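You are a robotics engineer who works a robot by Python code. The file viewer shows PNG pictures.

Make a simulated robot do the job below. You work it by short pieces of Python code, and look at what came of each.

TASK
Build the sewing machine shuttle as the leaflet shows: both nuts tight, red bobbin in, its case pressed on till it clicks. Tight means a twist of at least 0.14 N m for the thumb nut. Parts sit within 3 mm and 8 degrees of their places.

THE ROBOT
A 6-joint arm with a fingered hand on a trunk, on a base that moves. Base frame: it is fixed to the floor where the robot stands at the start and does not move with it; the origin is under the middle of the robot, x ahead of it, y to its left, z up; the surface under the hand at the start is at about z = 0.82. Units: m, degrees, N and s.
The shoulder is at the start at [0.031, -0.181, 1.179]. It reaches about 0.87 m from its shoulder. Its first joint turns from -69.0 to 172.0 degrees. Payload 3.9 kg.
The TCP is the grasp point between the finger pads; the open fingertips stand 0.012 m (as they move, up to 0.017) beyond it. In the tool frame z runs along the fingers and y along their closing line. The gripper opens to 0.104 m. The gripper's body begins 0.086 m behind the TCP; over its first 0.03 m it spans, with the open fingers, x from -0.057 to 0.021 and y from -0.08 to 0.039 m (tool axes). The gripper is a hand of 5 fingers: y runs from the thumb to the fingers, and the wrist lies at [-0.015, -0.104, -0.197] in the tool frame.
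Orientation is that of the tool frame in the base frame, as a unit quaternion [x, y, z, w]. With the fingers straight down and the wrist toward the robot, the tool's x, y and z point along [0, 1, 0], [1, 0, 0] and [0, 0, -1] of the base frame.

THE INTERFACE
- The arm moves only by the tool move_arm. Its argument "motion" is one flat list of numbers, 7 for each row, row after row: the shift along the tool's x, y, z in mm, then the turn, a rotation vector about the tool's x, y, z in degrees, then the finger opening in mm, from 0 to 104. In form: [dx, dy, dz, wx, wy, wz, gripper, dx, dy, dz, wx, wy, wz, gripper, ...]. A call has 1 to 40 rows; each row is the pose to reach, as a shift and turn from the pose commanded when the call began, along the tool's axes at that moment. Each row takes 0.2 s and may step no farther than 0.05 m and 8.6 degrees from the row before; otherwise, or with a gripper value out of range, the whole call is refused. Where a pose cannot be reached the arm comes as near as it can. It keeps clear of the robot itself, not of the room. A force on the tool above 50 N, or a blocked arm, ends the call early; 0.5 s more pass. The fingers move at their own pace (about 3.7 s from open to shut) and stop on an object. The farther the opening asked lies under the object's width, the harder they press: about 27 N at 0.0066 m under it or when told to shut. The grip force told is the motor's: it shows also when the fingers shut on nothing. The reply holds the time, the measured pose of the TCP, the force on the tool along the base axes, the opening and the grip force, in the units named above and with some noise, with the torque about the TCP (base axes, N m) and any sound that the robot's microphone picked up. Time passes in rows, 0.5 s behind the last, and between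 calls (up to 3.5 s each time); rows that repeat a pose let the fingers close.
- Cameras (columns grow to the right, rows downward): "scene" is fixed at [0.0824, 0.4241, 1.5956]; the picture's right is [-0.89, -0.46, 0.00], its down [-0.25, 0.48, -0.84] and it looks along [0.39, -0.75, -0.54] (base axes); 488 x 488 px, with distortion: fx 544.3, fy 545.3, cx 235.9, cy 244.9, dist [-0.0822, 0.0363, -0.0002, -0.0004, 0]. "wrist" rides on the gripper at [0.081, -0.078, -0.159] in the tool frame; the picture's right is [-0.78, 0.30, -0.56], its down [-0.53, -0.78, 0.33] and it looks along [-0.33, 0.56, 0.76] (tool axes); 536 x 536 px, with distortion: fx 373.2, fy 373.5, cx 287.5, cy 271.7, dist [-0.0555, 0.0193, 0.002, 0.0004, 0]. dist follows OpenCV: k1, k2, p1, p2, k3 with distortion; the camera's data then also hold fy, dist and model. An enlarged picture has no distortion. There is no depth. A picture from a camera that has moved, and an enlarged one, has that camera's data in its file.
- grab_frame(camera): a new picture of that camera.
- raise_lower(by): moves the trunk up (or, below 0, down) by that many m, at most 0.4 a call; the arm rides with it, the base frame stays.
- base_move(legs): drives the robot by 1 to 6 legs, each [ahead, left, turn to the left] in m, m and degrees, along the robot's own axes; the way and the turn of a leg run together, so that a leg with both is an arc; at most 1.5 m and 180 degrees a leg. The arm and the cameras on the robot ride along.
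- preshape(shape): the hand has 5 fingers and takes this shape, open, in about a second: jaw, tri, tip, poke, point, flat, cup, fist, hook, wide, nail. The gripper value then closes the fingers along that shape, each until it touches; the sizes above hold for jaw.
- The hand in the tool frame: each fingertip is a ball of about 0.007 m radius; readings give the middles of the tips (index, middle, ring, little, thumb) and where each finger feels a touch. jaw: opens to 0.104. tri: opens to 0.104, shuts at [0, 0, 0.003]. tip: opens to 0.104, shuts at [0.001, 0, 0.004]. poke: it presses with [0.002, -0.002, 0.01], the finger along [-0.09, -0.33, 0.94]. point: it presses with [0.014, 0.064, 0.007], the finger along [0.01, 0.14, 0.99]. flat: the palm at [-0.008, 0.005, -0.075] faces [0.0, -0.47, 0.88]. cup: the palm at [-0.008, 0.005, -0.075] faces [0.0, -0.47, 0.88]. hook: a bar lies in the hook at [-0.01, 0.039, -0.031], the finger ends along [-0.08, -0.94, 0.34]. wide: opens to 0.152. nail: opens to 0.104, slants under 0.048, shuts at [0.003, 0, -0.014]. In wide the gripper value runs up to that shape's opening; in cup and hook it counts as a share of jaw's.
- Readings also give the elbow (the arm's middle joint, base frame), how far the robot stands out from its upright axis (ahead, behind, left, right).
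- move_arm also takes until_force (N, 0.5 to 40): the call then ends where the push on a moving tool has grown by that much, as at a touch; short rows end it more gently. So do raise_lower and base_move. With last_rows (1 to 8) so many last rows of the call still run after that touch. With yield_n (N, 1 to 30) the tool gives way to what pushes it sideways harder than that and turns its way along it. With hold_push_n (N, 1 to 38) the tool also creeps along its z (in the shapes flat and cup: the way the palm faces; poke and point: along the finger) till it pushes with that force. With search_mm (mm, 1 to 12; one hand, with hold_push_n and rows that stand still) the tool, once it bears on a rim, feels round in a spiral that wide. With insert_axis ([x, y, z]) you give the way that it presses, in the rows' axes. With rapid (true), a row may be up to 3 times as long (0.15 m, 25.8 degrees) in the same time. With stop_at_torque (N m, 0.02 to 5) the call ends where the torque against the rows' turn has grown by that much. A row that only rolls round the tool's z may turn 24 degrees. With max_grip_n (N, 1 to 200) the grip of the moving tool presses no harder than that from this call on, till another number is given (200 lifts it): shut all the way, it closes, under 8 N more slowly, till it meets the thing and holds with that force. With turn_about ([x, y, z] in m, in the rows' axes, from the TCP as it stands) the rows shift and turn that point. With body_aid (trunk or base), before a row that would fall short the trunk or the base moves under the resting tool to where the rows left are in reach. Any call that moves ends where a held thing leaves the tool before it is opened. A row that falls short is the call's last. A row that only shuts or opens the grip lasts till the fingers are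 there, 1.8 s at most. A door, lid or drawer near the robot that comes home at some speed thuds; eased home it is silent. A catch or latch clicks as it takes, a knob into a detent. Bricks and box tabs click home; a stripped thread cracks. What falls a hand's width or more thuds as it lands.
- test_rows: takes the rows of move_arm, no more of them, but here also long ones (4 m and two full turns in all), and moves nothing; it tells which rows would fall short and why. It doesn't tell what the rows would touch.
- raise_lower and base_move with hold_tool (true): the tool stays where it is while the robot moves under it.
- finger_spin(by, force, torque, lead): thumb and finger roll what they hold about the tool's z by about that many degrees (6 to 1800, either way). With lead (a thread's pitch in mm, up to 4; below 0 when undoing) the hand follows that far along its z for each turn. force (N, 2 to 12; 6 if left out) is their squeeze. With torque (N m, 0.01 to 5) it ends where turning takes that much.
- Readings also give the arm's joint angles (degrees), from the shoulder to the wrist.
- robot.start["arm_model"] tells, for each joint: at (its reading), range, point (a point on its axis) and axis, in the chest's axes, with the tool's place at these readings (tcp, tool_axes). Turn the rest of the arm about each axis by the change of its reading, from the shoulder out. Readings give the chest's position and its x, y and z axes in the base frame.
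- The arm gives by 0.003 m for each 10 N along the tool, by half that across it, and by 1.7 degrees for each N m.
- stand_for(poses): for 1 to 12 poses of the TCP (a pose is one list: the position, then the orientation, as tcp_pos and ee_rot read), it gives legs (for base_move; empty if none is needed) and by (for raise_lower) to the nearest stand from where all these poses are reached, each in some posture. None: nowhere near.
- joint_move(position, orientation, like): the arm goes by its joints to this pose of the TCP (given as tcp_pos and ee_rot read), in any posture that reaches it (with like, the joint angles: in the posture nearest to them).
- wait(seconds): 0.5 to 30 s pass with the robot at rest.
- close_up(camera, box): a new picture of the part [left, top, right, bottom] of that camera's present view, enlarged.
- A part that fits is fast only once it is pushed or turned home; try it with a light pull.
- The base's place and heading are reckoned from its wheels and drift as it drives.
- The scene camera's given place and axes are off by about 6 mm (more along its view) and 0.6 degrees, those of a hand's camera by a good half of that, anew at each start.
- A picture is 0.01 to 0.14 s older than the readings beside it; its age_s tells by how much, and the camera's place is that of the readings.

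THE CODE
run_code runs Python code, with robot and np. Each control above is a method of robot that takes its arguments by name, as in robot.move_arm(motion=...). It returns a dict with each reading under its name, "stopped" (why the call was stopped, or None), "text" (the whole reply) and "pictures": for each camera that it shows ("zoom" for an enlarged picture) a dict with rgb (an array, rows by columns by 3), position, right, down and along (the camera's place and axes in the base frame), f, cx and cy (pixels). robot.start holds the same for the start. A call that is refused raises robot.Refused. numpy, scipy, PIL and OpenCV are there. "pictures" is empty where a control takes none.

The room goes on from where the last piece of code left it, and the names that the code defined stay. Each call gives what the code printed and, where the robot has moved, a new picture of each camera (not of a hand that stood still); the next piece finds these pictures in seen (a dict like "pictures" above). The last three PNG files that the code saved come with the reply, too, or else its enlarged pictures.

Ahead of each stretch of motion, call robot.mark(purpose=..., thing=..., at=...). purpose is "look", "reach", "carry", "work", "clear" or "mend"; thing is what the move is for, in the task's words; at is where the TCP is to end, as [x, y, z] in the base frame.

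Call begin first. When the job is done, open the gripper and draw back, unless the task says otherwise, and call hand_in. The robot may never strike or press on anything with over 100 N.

Request:
begin()

```text
The code runs in /workdir/runs/start0.
t: 0.0
tcp_pos: [0.2344, -0.4934, 1.3416]
ee_rot: [0.708, 0.706, 0.001, -0.001]
wrist_force: [0.5, -0.1, -0.4]
torque: [-0.02, 0.0, 0.02]
grip_width: 0.1037
gripper_force: 0.1
shape: jaw
fingertips: [[0.0073, 0.0575, 0.0038], [-0.0111, 0.0589, 0.0039], [-0.0284, 0.0586, -0.0006], [-0.0425, 0.0559, -0.0193], [-0.0001, -0.0593, 0.0021]]
joint angles: [54.5, 121.4, 0.0, 100.7, 122.9, -97.3, 9.1]
elbow: [-0.0826, -0.4632, 1.3101]
trunk travel left (down, up): [-0.286, 0.171]
robot x, y, heading: [0.0024, 0.0007, -0.2]
stands out: [0.311, 0.284, 0.284, 0.555]
chest position: [-0.0095, -0.0048, 1.1814]
chest axes: [[0.997, 0.0003, -0.0775], [0.0, 1.0, 0.004], [0.0775, -0.004, 0.997]]
at 0 s; pictures: scene, wrist
```

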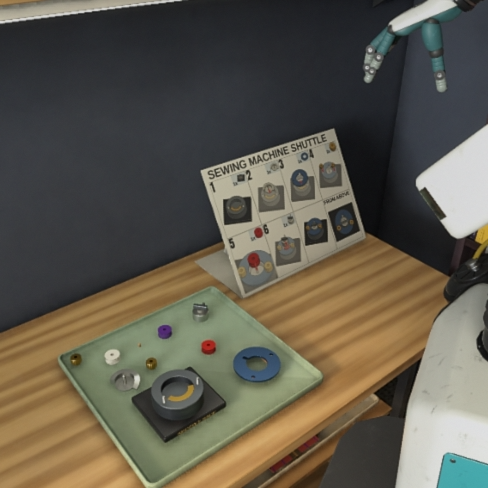

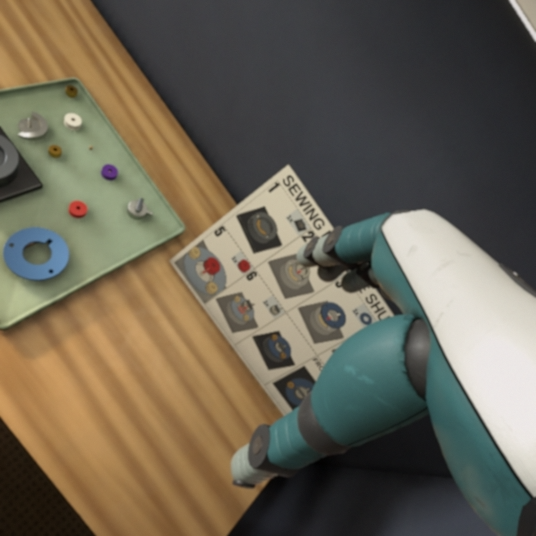

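```python
from PIL import Image
print(robot.start.keys())
print({k:v for k,v in robot.start.items() if k not in ('pictures','text')})
for c,p in robot.start['pictures'].items():
    print(c,{k:(v if k!='rgb' else v.shape) for k,v in p.items()})
r=robot.close_up(camera='scene',box=[195,120,375,300])
p=r['pictures']['zoom']; print(r['text']); print({k:(v if k!='rgb' else v.shape) for k,v in p.items()})
Image.fromarray(p['rgb']).save('leaf.png')
r=robot.close_up(camera='scene',box=[50,240,298,488])
Image.fromarray(r['pictures']['zoom']['rgb']).save('tray.png')
```

```text
dict_keys(['stopped', 'text', 't', 'tcp_pos', 'ee_rot', 'wrist_force', 'torque', 'grip_width', 'gripper_force', 'shape', 'fingertips', 'joint angles', 'elbow', 'trunk travel left (down, up)', 'robot x, y, heading', 'stands out', 'chest position', 'chest axes', 'pictures', 'arm_model'])
{'stopped': None, 't': 0.0, 'tcp_pos': [0.2344, -0.4934, 1.3416], 'ee_rot': [0.708, 0.706, 0.001, -0.001], 'wrist_force': [0.5, -0.1, -0.4], 'torque': [-0.02, 0.0, 0.02], 'grip_width': 0.1037, 'gripper_force': 0.1, 'shape': 'jaw', 'fingertips': [[0.0073, 0.0575, 0.0038], [-0.0111, 0.0589, 0.0039], [-0.0284, 0.0586, -0.0006], [-0.0425, 0.0559, -0.0193], [-0.0001, -0.0593, 0.0021]], 'joint angles': [54.5, 121.4, 0.0, 100.7, 122.9, -97.3, 9.1], 'elbow': [-0.0826, -0.4632, 1.3101], 'trunk travel left (down, up)': [-0.286, 0.171], 'robot x, y, heading': [0.0024, 0.0007, -0.2], 'stands out': [0.311, 0.284, 0.284, 0.555], 'chest position': [-0.0095, -0.0048, 1.1814], 'chest axes': [[0.997, 0.0003, -0.0775], [0.0, 1.0, 0.004], [0.0775, -0.004, 0.997]], 'arm_model': {'at': [54.47, 121.43, 0.0, 100.73, 122.94, -97.28, 9.11], 'range': [[-66.0, 170.0], [-23.0, 147.0], [0.0, 0.0], [2.0, 144.0], [-164.0, 164.0], [-115.0, 115.0], [-172.0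, 172.0]], 'point': [[0.0405, -0.1069, 0.0015], [0.0405, -0.1766, 0.0018], [-0.0016, -0.2611, 0.0323], [-0.0826, -0.4584, 0.1276], [-0.0287, -0.4677, 0.2131], [0.1126, -0.4953, 0.3729], [0.149, -0.4956, 0.3317]], 'axis': [[-0.0003, -1.0, 0.004], [-0.5816, -0.0031, -0.8134], [0.0, 0.0, 0.0], [-0.6939, 0.5237, 0.4942], [0.6505, 0.1617, 0.7421], [0.1182, -0.9867, 0.1113], [0.6618, -0.0053, -0.7497]], 'slides': [False, False, False, False, False, False, False], 'tcp': [0.232, -0.4816, 0.1842], 'tool_axes': [[0.0005, 1.0, -0.0067], [0.997, 0.0, 0.0773], [0.0773, -0.0067, -0.997]]}}
scene {'position': array([0.0824, 0.4241, 1.5956]), 'right': array([-0.8867, -0.4624,  0.    ]), 'down': array([-0.2482,  0.476 , -0.8437]), 'along': array([ 0.3901, -0.7481, -0.5368]), 'f': 544.3, 'cx': 235.9, 'cy': 244.9, 'fy': 545.3, 'dist': array([-0.0822,  0.0363, -0.0002, -0.0004,  0.    ]), 'model': 'radial', 'age_s': 0.046, 'rgb': (488, 488, 3)}
wrist {'position': array([ 0.1579, -0.4112,  1.4997]), 'right': array([ 0.2967, -0.7769,  0.5553]), 'down': array([-0.7768, -0.5346, -0.333 ]), 'along': array([ 0.5555, -0.3325, -0.7622]), 'f': 373.2, 'cx': 287.5, 'cy': 271.7, 'fy': 373.5, 'dist': array([-0.0555,  0.0193,  0.002 ,  0.0004,  0.    ]), 'model': 'radial', 'age_s': 0.022, 'rgb': (536, 536, 3)}
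2.69 times; it has an f, cx and cy of its own
{'position': array([0.0824, 0.4241, 1.5956]), 'right': array([-0.8867, -0.4624,  0.    ]), 'down': array([-0.2482,  0.476 , -0.8437]), 'along': array([ 0.3901, -0.7481, -0.5368]), 'f': 1462.8, 'cx': 110.3, 'cy': 338.6, 'age_s': 0.046, 'rgb': (488, 488, 3)}
at 0 s; pictures: leaf.png, tray.png
```

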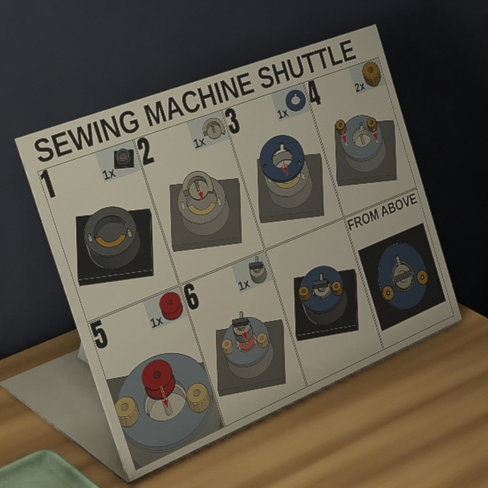

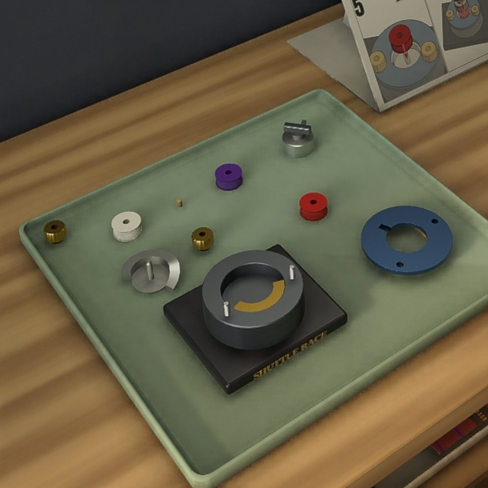

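```python
def zoom(cam,box,name=None,size=976):
    r=robot.close_up(camera=cam,box=[float(b) for b in box])
    p=r['pictures']['zoom']
    if name: Image.fromarray(p['rgb']).resize((size,size),Image.BICUBIC).save(name)
    return p
a=zoom('scene',[205,160,290,245],'a.png')
b=zoom('scene',[270,135,355,220],'b.png')
c=zoom('scene',[222,210,307,295],'c.png')
```

```text
at 0 s; pictures: a.png, b.png, c.png
```

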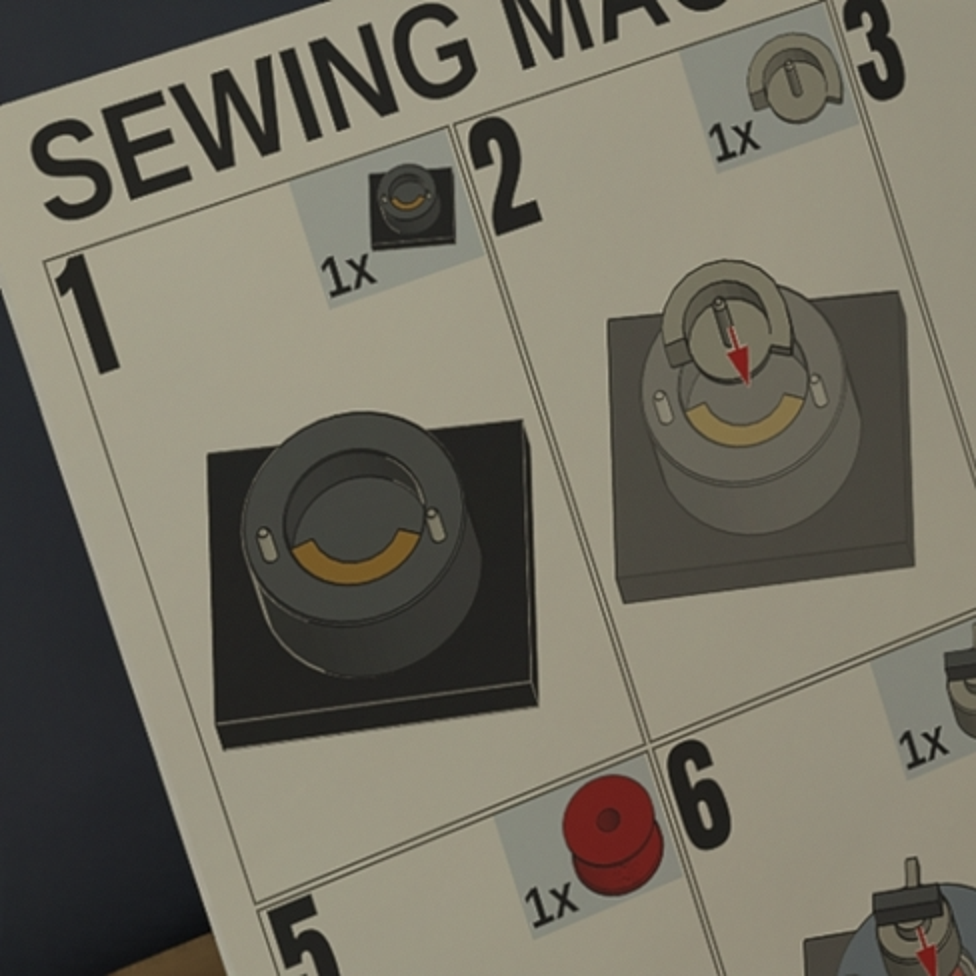

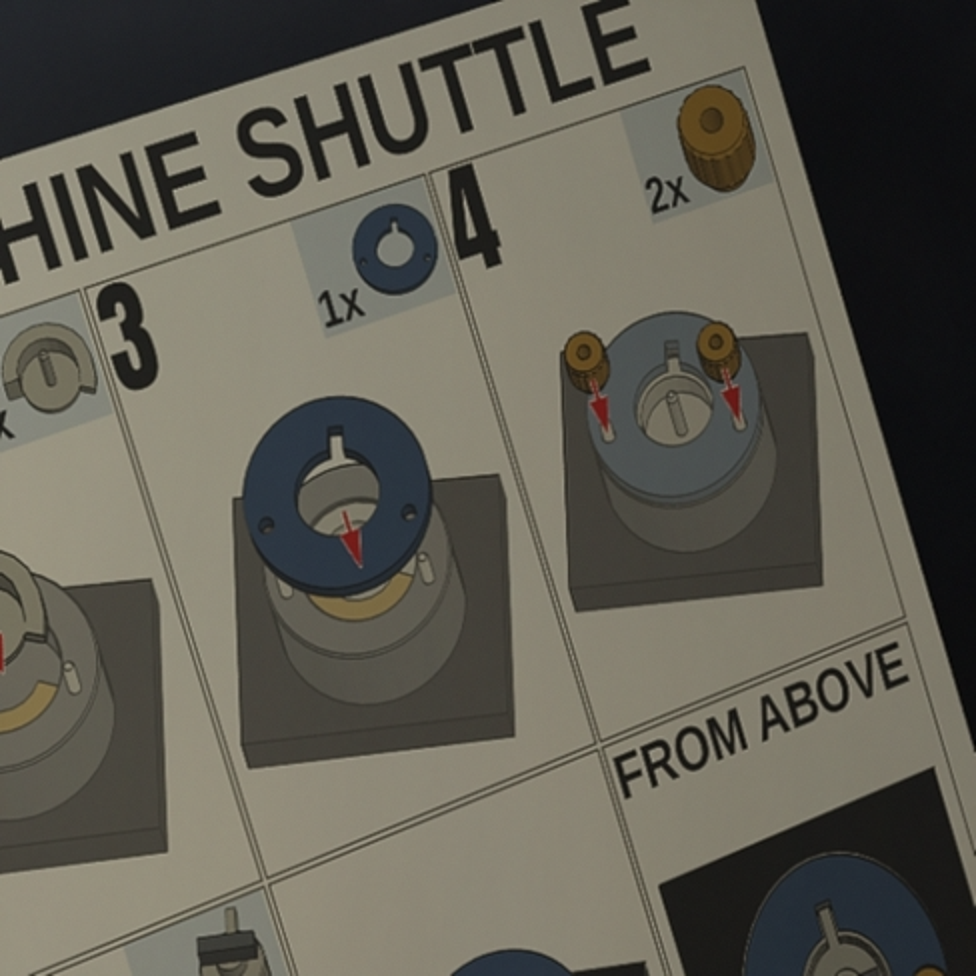

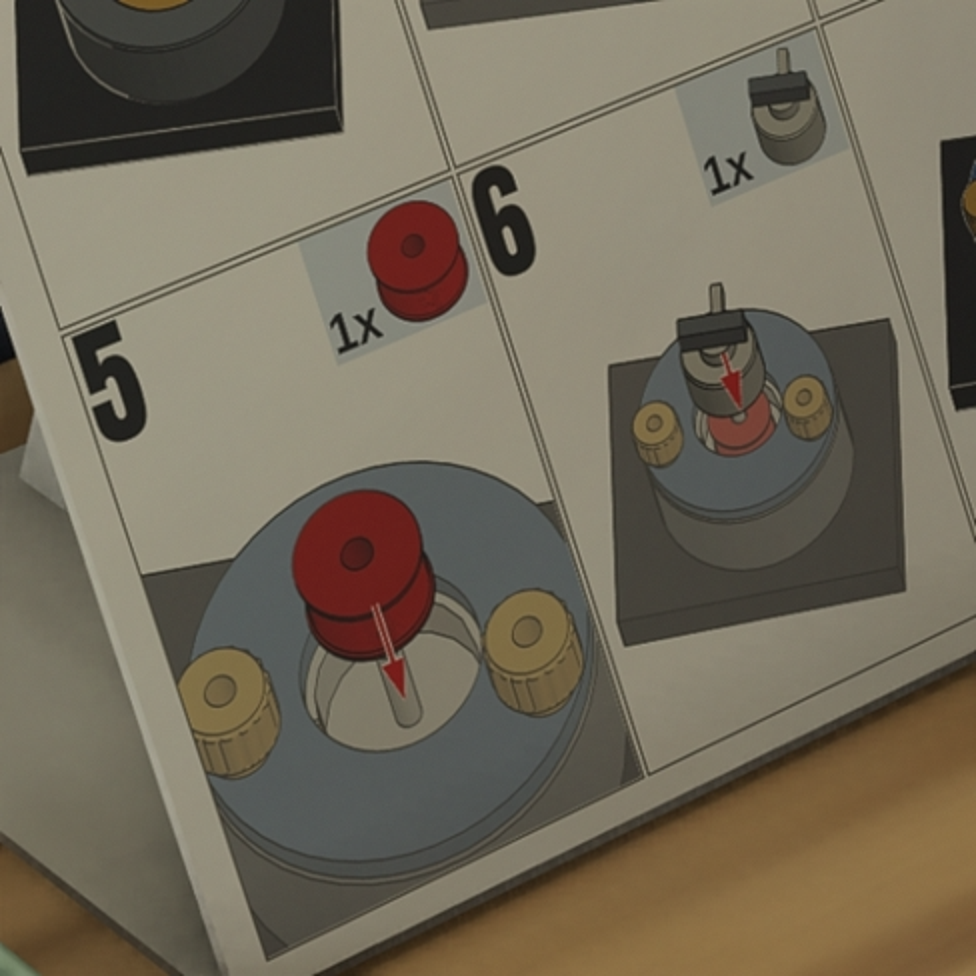

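```python
a=zoom('scene',[290,180,370,260],'a.png')
zs1=zoom('scene',[135,355,220,440],'b.png')
zs2=zoom('scene',[65,320,165,420],'c.png')
```

```text
at 0 s; pictures: a.png, b.png, c.png
```

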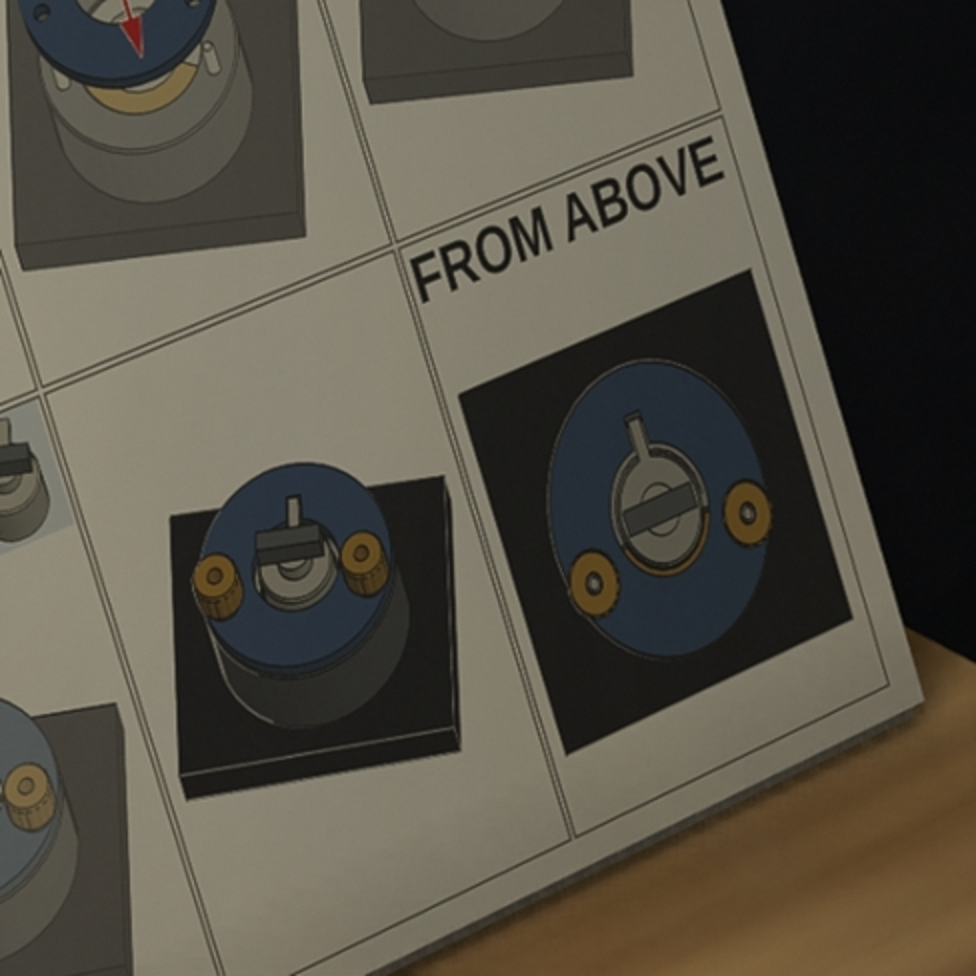

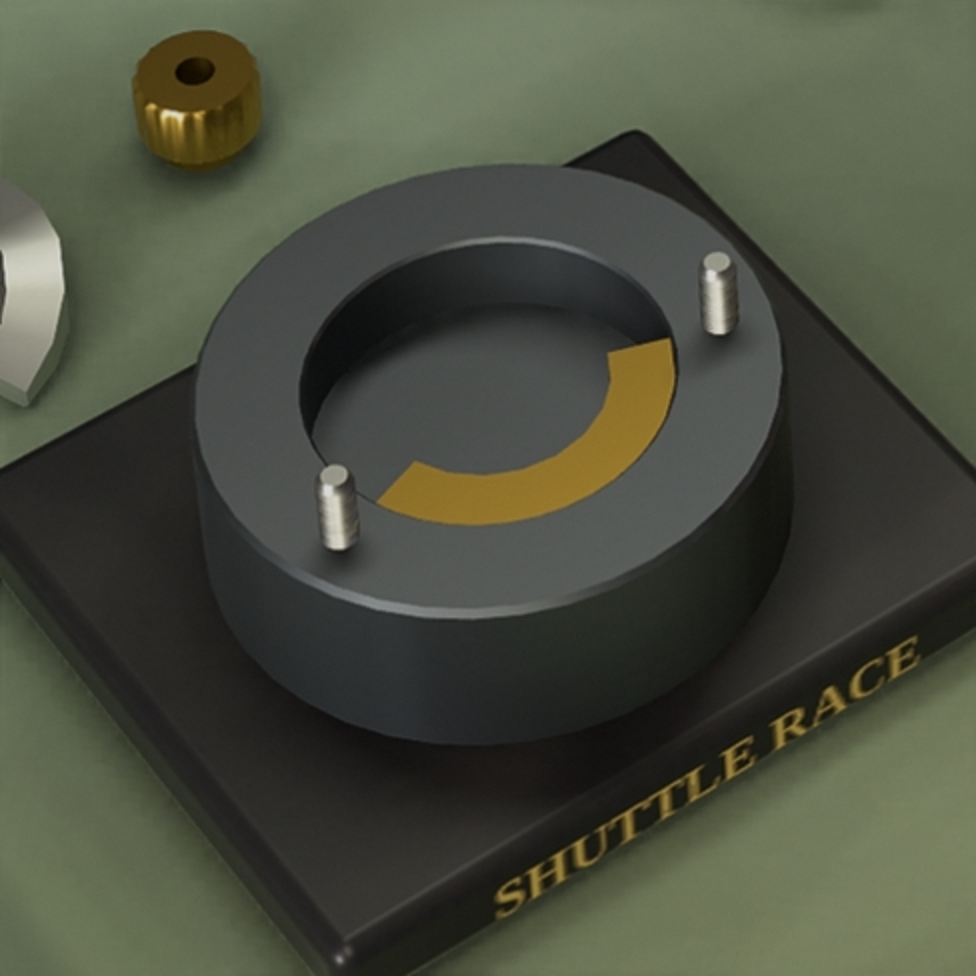

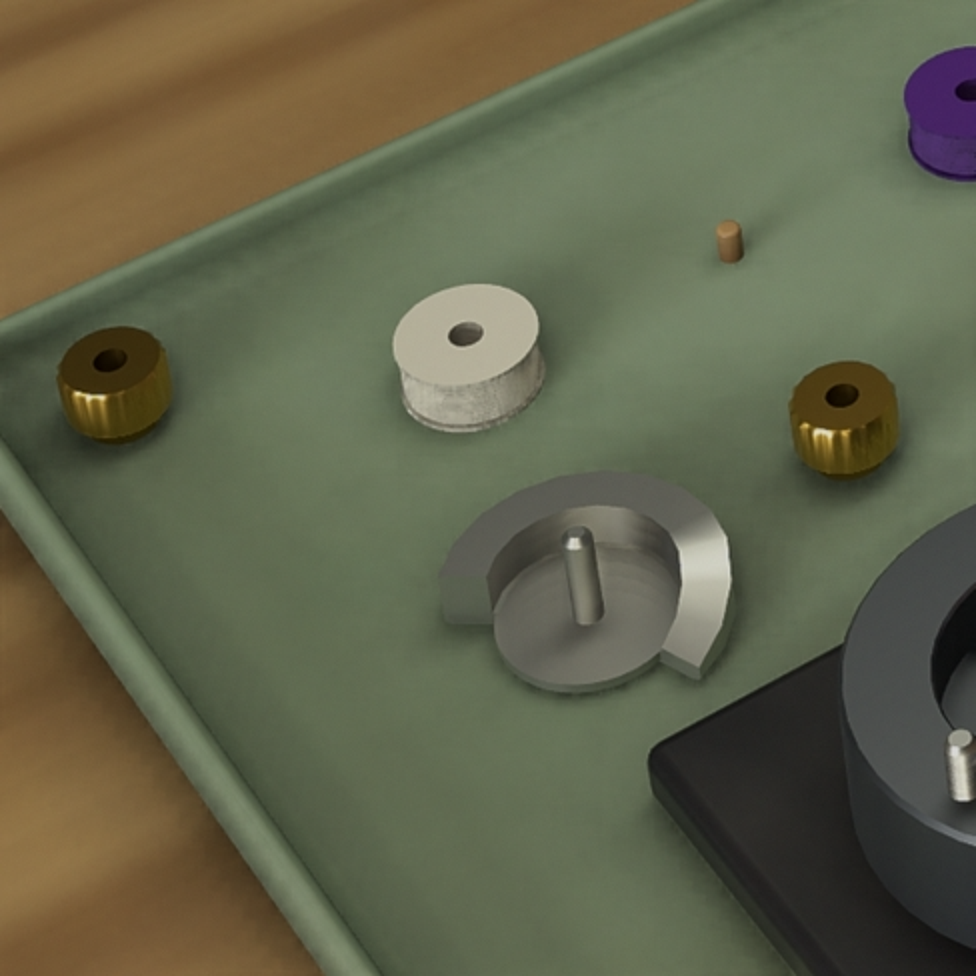

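```python
zs3=zoom('scene',[165,290,245,370],'a.png')
zs4=zoom('scene',[217,325,297,405],'b.png')
zw0=zoom('wrist',[0,70,180,250],'c.png')
```

```text
at 0 s; pictures: a.png, b.png, c.png
```

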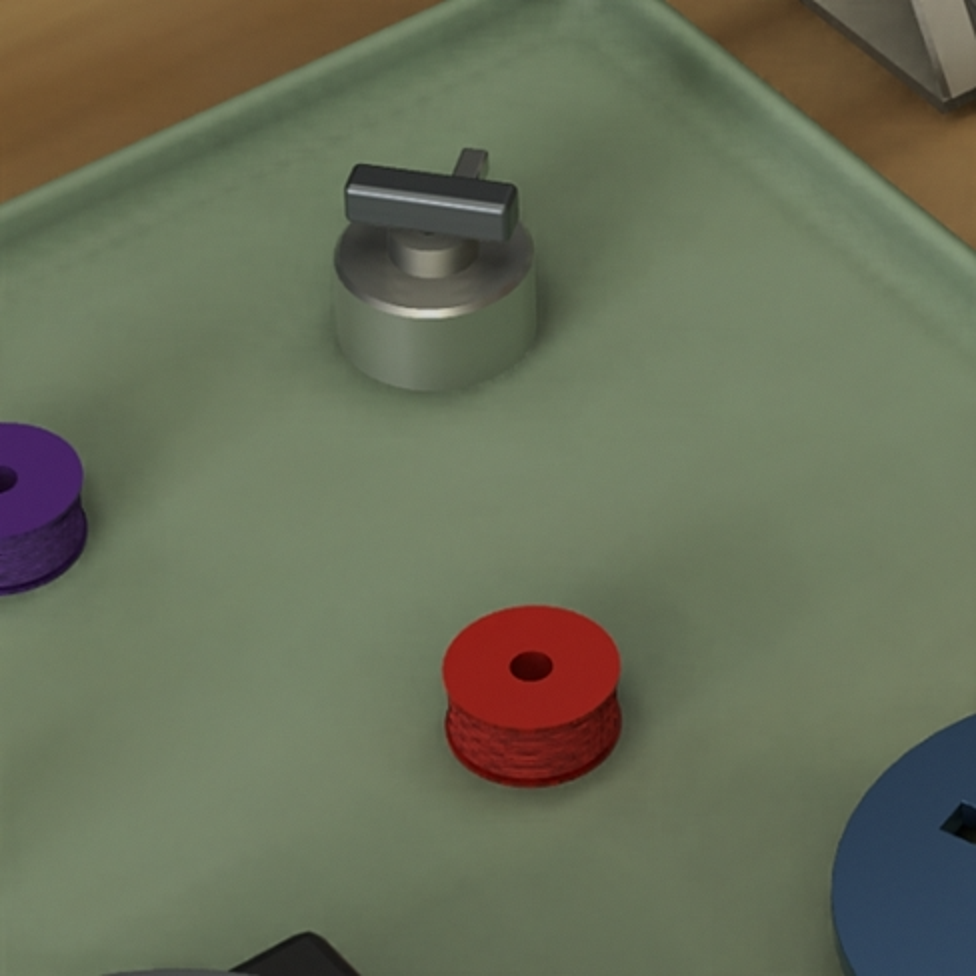

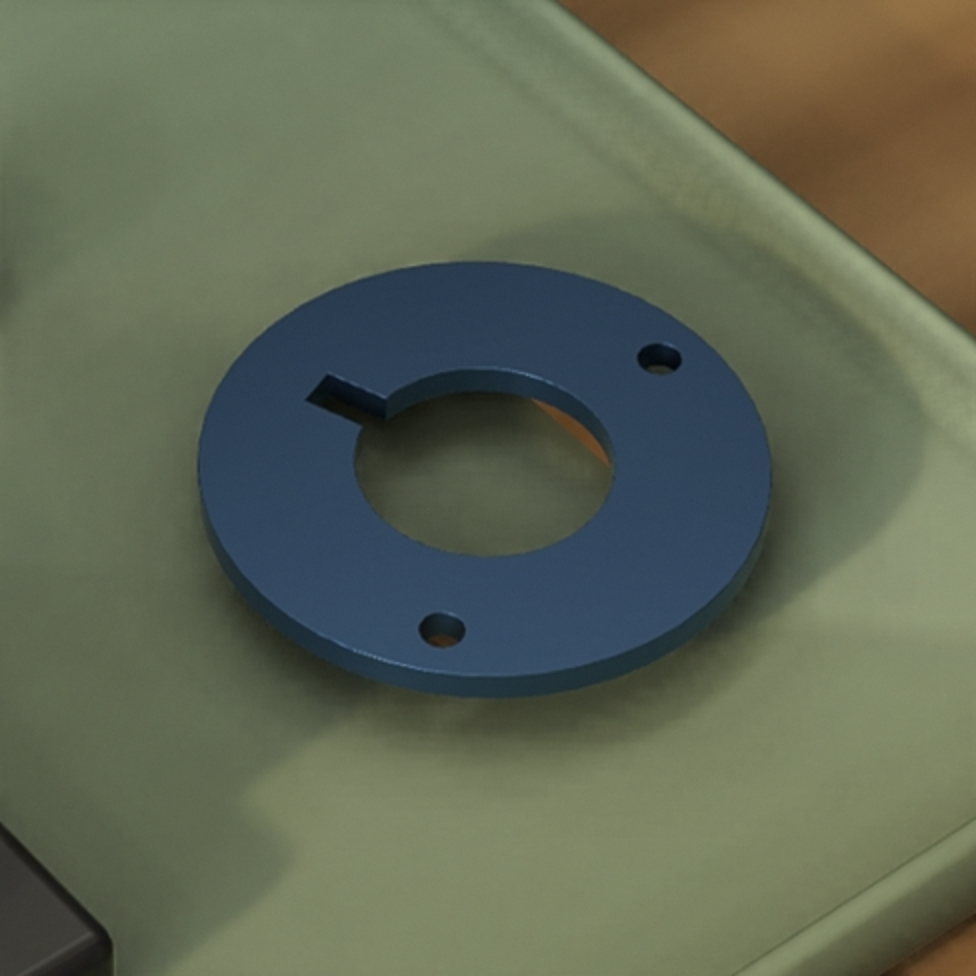

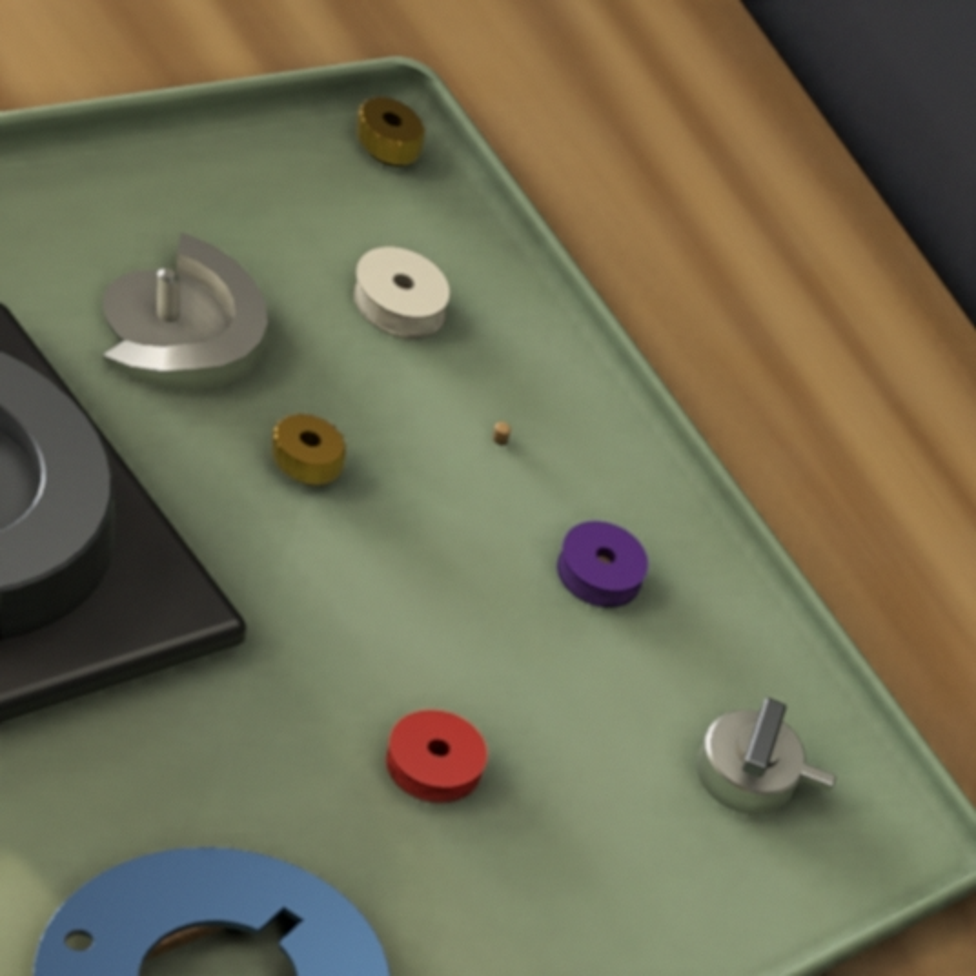

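```python
import cv2
from scipy.spatial.transform import Rotation as Rot
from scipy.optimize import least_squares
np.set_printoptions(precision=4,suppress=True,linewidth=150)
def Rcam(p): return np.stack([p['right'],p['down'],p['along']],1)
def ray(p,u,v,size=976):
    n=p['rgb'].shape[0]
    if size: 
        u=(u+0.5)*n/size-0.5; v=(v+0.5)*n/size-0.5
    if 'dist' in p:
        K=np.array([[p['f'],0,p['cx']],[0,p.get('fy',p['f']),p['cy']],[0,0,1]])
        x,y=cv2.undistortPoints(np.array([[[u,v]]],float),K,np.array(p['dist'],float))[0,0]
    else:
        x=(u-p['cx'])/p['f'];y=(v-p['cy'])/p['f']
    d=Rcam(p)@np.array([x,y,1.]); return np.array(p['position'],float),d/np.linalg.norm(d)
def proj(p,P,size=976):
    P=np.atleast_2d(P); q=(P-p['position'])@Rcam(p)
    if 'dist' in p:
        K=np.array([[p['f'],0,p['cx']],[0,p.get('fy',p['f']),p['cy']],[0,0,1]])
        uv=cv2.projectPoints(q,np.zeros(3),np.zeros(3),K,np.array(p['dist'],float))[0][:,0]
    else:
        uv=np.stack([p['f']*q[:,0]/q[:,2]+p['cx'],p['f']*q[:,1]/q[:,2]+p['cy']],1)
    if size:
        n=p['rgb'].shape[0]; uv=(uv+0.5)*size/n-0.5
    return uv
def tri(*rays):
    A=np.zeros((3,3));b=np.zeros(3)
    for o,d in rays:
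        M=np.eye(3)-np.outer(d,d);A+=M;b+=M@o
    X=np.linalg.solve(A,b)
    return X,[round(1000*np.linalg.norm(np.cross(X-o,d)),2) for o,d in rays]
def onz(r,z):
    o,d=r; return o+d*(z-o[2])/d[2]
F={'nutA':((zs2,110,360),(zw0,391,119)),
'white':((zs2,465,333),(zw0,403,281)),
'nutB':((zs2,842,395),(zw0,310,438)),
'pin':((zs2,576,533),(zw0,165,272)),
'peg':((zs2,729,227),(zw0,501,428)),
'red':((zs3,531,666),(zw0,438,747)),
'bar':((zs3,432,183),(zw0,766,732)),
'hole':((zs4,442,628),(zw0,78,939))}
for k,(a,b) in F.items():
    print(k,tri(ray(*a),ray(*b)))
zw1=zoom('wrist',[0,210,90,300],'a.png')
zw2=zoom('wrist',[0,100,100,200],'b.png')
zw3=zoom('wrist',[65,150,165,250],'c.png')
```

```text
nutA (array([ 0.72  , -0.1211,  0.8336]), [np.float64(5.73), np.float64(5.73)])
white (array([ 0.6622, -0.1633,  0.8311]), [np.float64(5.77), np.float64(5.77)])
nutB (array([ 0.5802, -0.1821,  0.8348]), [np.float64(5.61), np.float64(5.61)])
pin (array([ 0.5984, -0.1198,  0.8438]), [np.float64(5.66), np.float64(5.66)])
peg (array([ 0.6357, -0.2187,  0.8263]), [np.float64(6.05), np.float64(6.05)])
red (array([ 0.5051, -0.2763,  0.8329]), [np.float64(5.72), np.float64(5.72)])
bar (array([ 0.5715, -0.3574,  0.8523]), [np.float64(6.23), np.float64(6.23)])
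hole (array([ 0.3861, -0.2392,  0.8341]), [np.float64(5.29), np.float64(5.29)])
at 0 s; pictures: a.png, b.png, c.png
```

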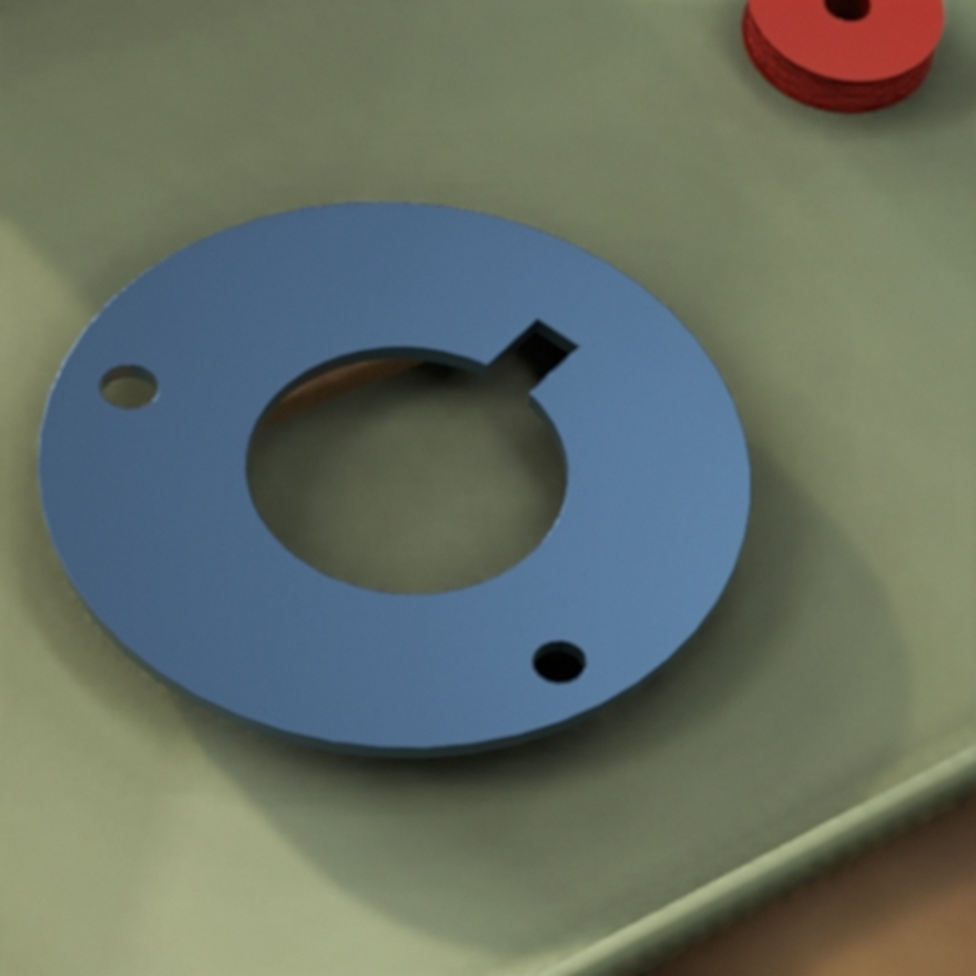

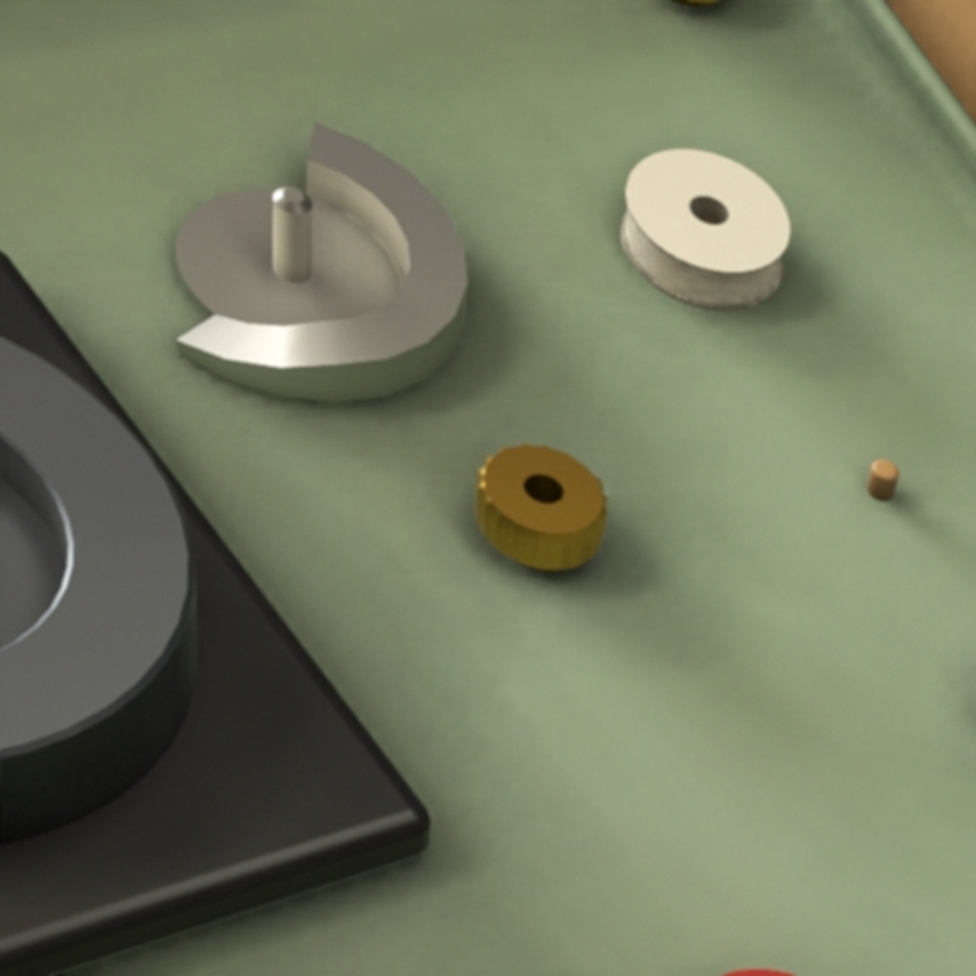

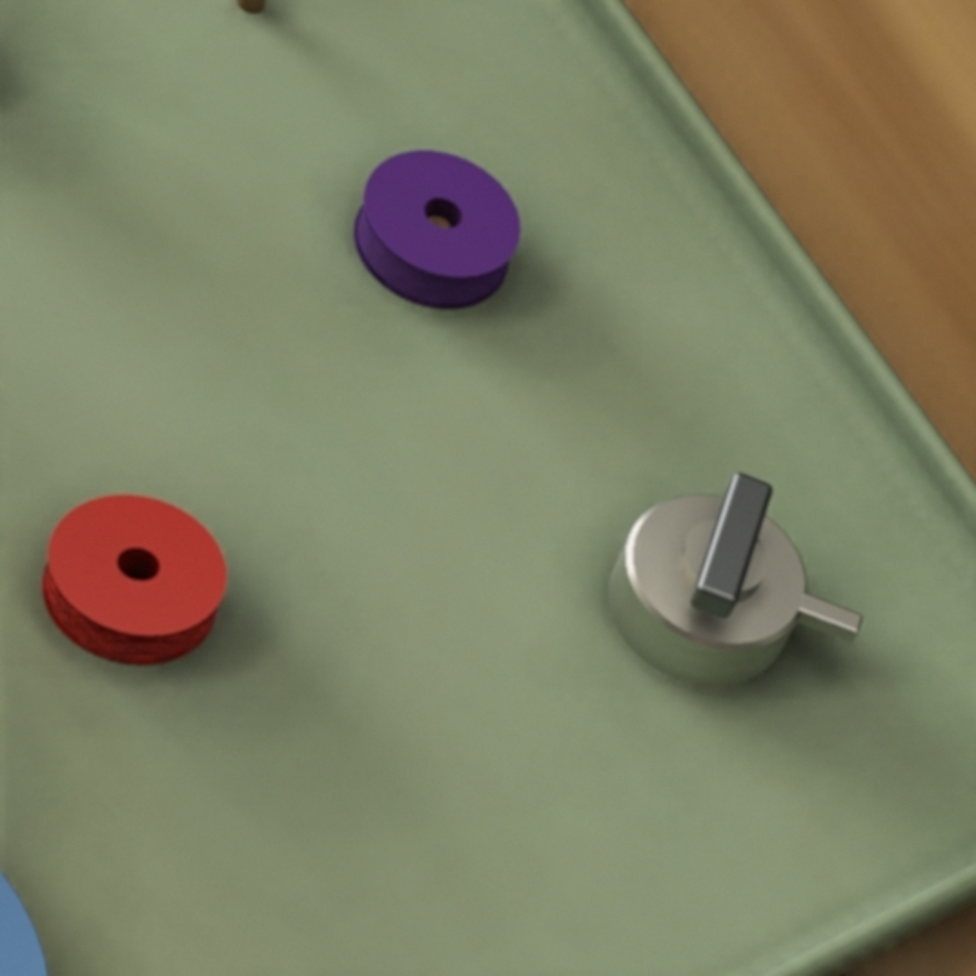

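```python
def height(p,base_uv,top_uv,zb):
    B=onz(ray(p,*base_uv),zb)
    X,e=tri((B,np.array([0,0,1.])),ray(p,*top_uv))
    return B,X[2]-zb
z0=0.820
# race plate
print('plate corner',height(zs2,(655,790),(651,758),z0))
zp=z0+0.009
print('cyl front',height(zs1,(478,744),(470,612),zp))
zt=zp+0.028
for uv in [(196,400),(781,378),(505,164),(470,612),(300,392),(678,372),(500,238),(478,524),(340,541),(720,326),(378,502),(414,461),(608,351),(670,338)]:
    print(uv,onz(ray(zs1,*uv),zt))
print('stud',height(zs1,(340,541),(335,474),zt),height(zs1,(720,326),(717,261),zt))
print('recess',height(zs1,(500,240),(503,304),zt))
print('plate corners',[onz(ray(zs1,*uv),zp) for uv in [(638,127),(343,950)]],onz(ray(zs2,645,757),zp))
# hook
print('hook floor',height(zs2,(575,693),(574,685),z0))
print('pin',height(zs2,(590,615),(576,533),z0+0.002))
print('rim',height(zs2,(610,545),(605,506),z0+0.002))
for uv in [(494,615),(680,605),(574,685)]: print(uv,onz(ray(zs2,*uv),z0+0.002))
for uv in [(441,575),(732,570),(610,470),(605,506)]: print(uv,onz(ray(zs2,*uv),z0+0.012))
def width(p,a,b,z): return np.linalg.norm(onz(ray(p,*a),z)-onz(ray(p,*b),z))
print('pin w',width(zs2,(566,580),(598,576),0.83))
print('nut w',width(zs1,(134,95),(262,90),0.83),'hole',width(zs1,(175,71),(215,70),0.834),height(zs1,(200,163),(194,111),0.824))
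print('stud w',width(zs1,(318,510),(357,508),0.86))
print('bobbin',width(zs3,(443,667),(620,665),0.832),width(zs3,(509,667),(553,665),0.832),height(zs3,(533,786),(531,728),z0))
print('case',width(zs3,(334,260),(535,255),0.835),height(zs3,(432,390),(428,316),z0),'bar',width(zs3,(348,175),(517,193),0.85))
print('ring',width(zs4,(198,465),(772,465),0.834),width(zs4,(355,462),(614,462),0.834),width(zs4,(419,629),(466,629),0.834),height(zs4,(490,698),(490,676),0.83))
print('ring pts',[onz(ray(zs4,*uv),0.834) for uv in [(484,461),(442,629),(659,358),(317,387)]])
```

```text
plate corner (array([ 0.5674, -0.0926,  0.82  ]), np.float64(0.008815513955237941))
cyl front (array([ 0.4676, -0.0892,  0.829 ]), np.float64(0.029899410479949484))
(196, 400) [ 0.5298 -0.1066  0.857 ]
(781, 378) [ 0.4499 -0.1534  0.857 ]
(505, 164) [ 0.5141 -0.1725  0.857 ]
(470, 612) [ 0.4681 -0.0909  0.857 ]
(300, 392) [ 0.5161 -0.1156  0.857 ]
(678, 372) [ 0.4651 -0.1469  0.857 ]
(500, 238) [ 0.5058 -0.1581  0.857 ]
(478, 524) [ 0.4764 -0.106   0.857 ]
(340, 541) [ 0.4935 -0.0933  0.857 ]
(720, 326) [ 0.4642 -0.1584  0.857 ]
(378, 502) [ 0.4926 -0.1025  0.857 ]
(414, 461) [ 0.4922 -0.112   0.857 ]
(608, 351) [ 0.4773 -0.1455  0.857 ]
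(670, 338) [ 0.47   -0.1525  0.857 ]
stud (array([ 0.4935, -0.0933,  0.857 ]), np.float64(0.014870473726206868)) (array([ 0.4642, -0.1584,  0.857 ]), np.float64(0.01465407801569274))
recess (array([ 0.5056, -0.1578,  0.857 ]), np.float64(-0.014691881516159966))
plate corners [array([ 0.5148, -0.2132,  0.829 ]), array([ 0.4648, -0.0478,  0.829 ])] [ 0.5683 -0.0923  0.829 ]
hook floor (array([ 0.5959, -0.1051,  0.82  ]), np.float64(0.0022199454305040778))
pin (array([ 0.6044, -0.1214,  0.822 ]), np.float64(0.022802000924147525))
rim (array([ 0.6124, -0.1383,  0.822 ]), np.float64(0.010888174933228134))
(494, 615) [ 0.6213 -0.1126  0.822 ]
(680, 605) [ 0.5902 -0.1317  0.822 ]
(574, 685) [ 0.596  -0.1053  0.822 ]
(441, 575) [ 0.6302 -0.1092  0.832 ]
(732, 570) [ 0.5801 -0.1368  0.832 ]
(610, 470) [ 0.618  -0.1475  0.832 ]
(605, 506) [ 0.6129 -0.1391  0.832 ]
pin w 0.006230403679272694
nut w 0.022137198637202656 hole 0.0069224408492888235 (array([ 0.5803, -0.175 ,  0.824 ]), np.float64(0.012400782983553515))
stud w 0.006004167481721057
bobbin 0.02958823536739149 0.0073546818415896765 (array([ 0.5043, -0.2655,  0.82  ]), np.float64(0.013024055000020685))
case 0.036171353615059854 (array([ 0.5704, -0.3441,  0.82  ]), np.float64(0.017132331252043276)) bar 0.031008328701071525
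ring 0.0924861579090046 0.04175391708165803 0.007357535442520823 (array([ 0.3804, -0.2342,  0.83  ]), np.float64(0.004816855442626777))
ring pts [array([ 0.4017, -0.2762,  0.834 ]), array([ 0.3917, -0.2403,  0.834 ]), array([ 0.3864, -0.3107,  0.834 ]), array([ 0.4332, -0.2787,  0.834 ])]
at 0 s; pictures: none, as the robot has not moved
```

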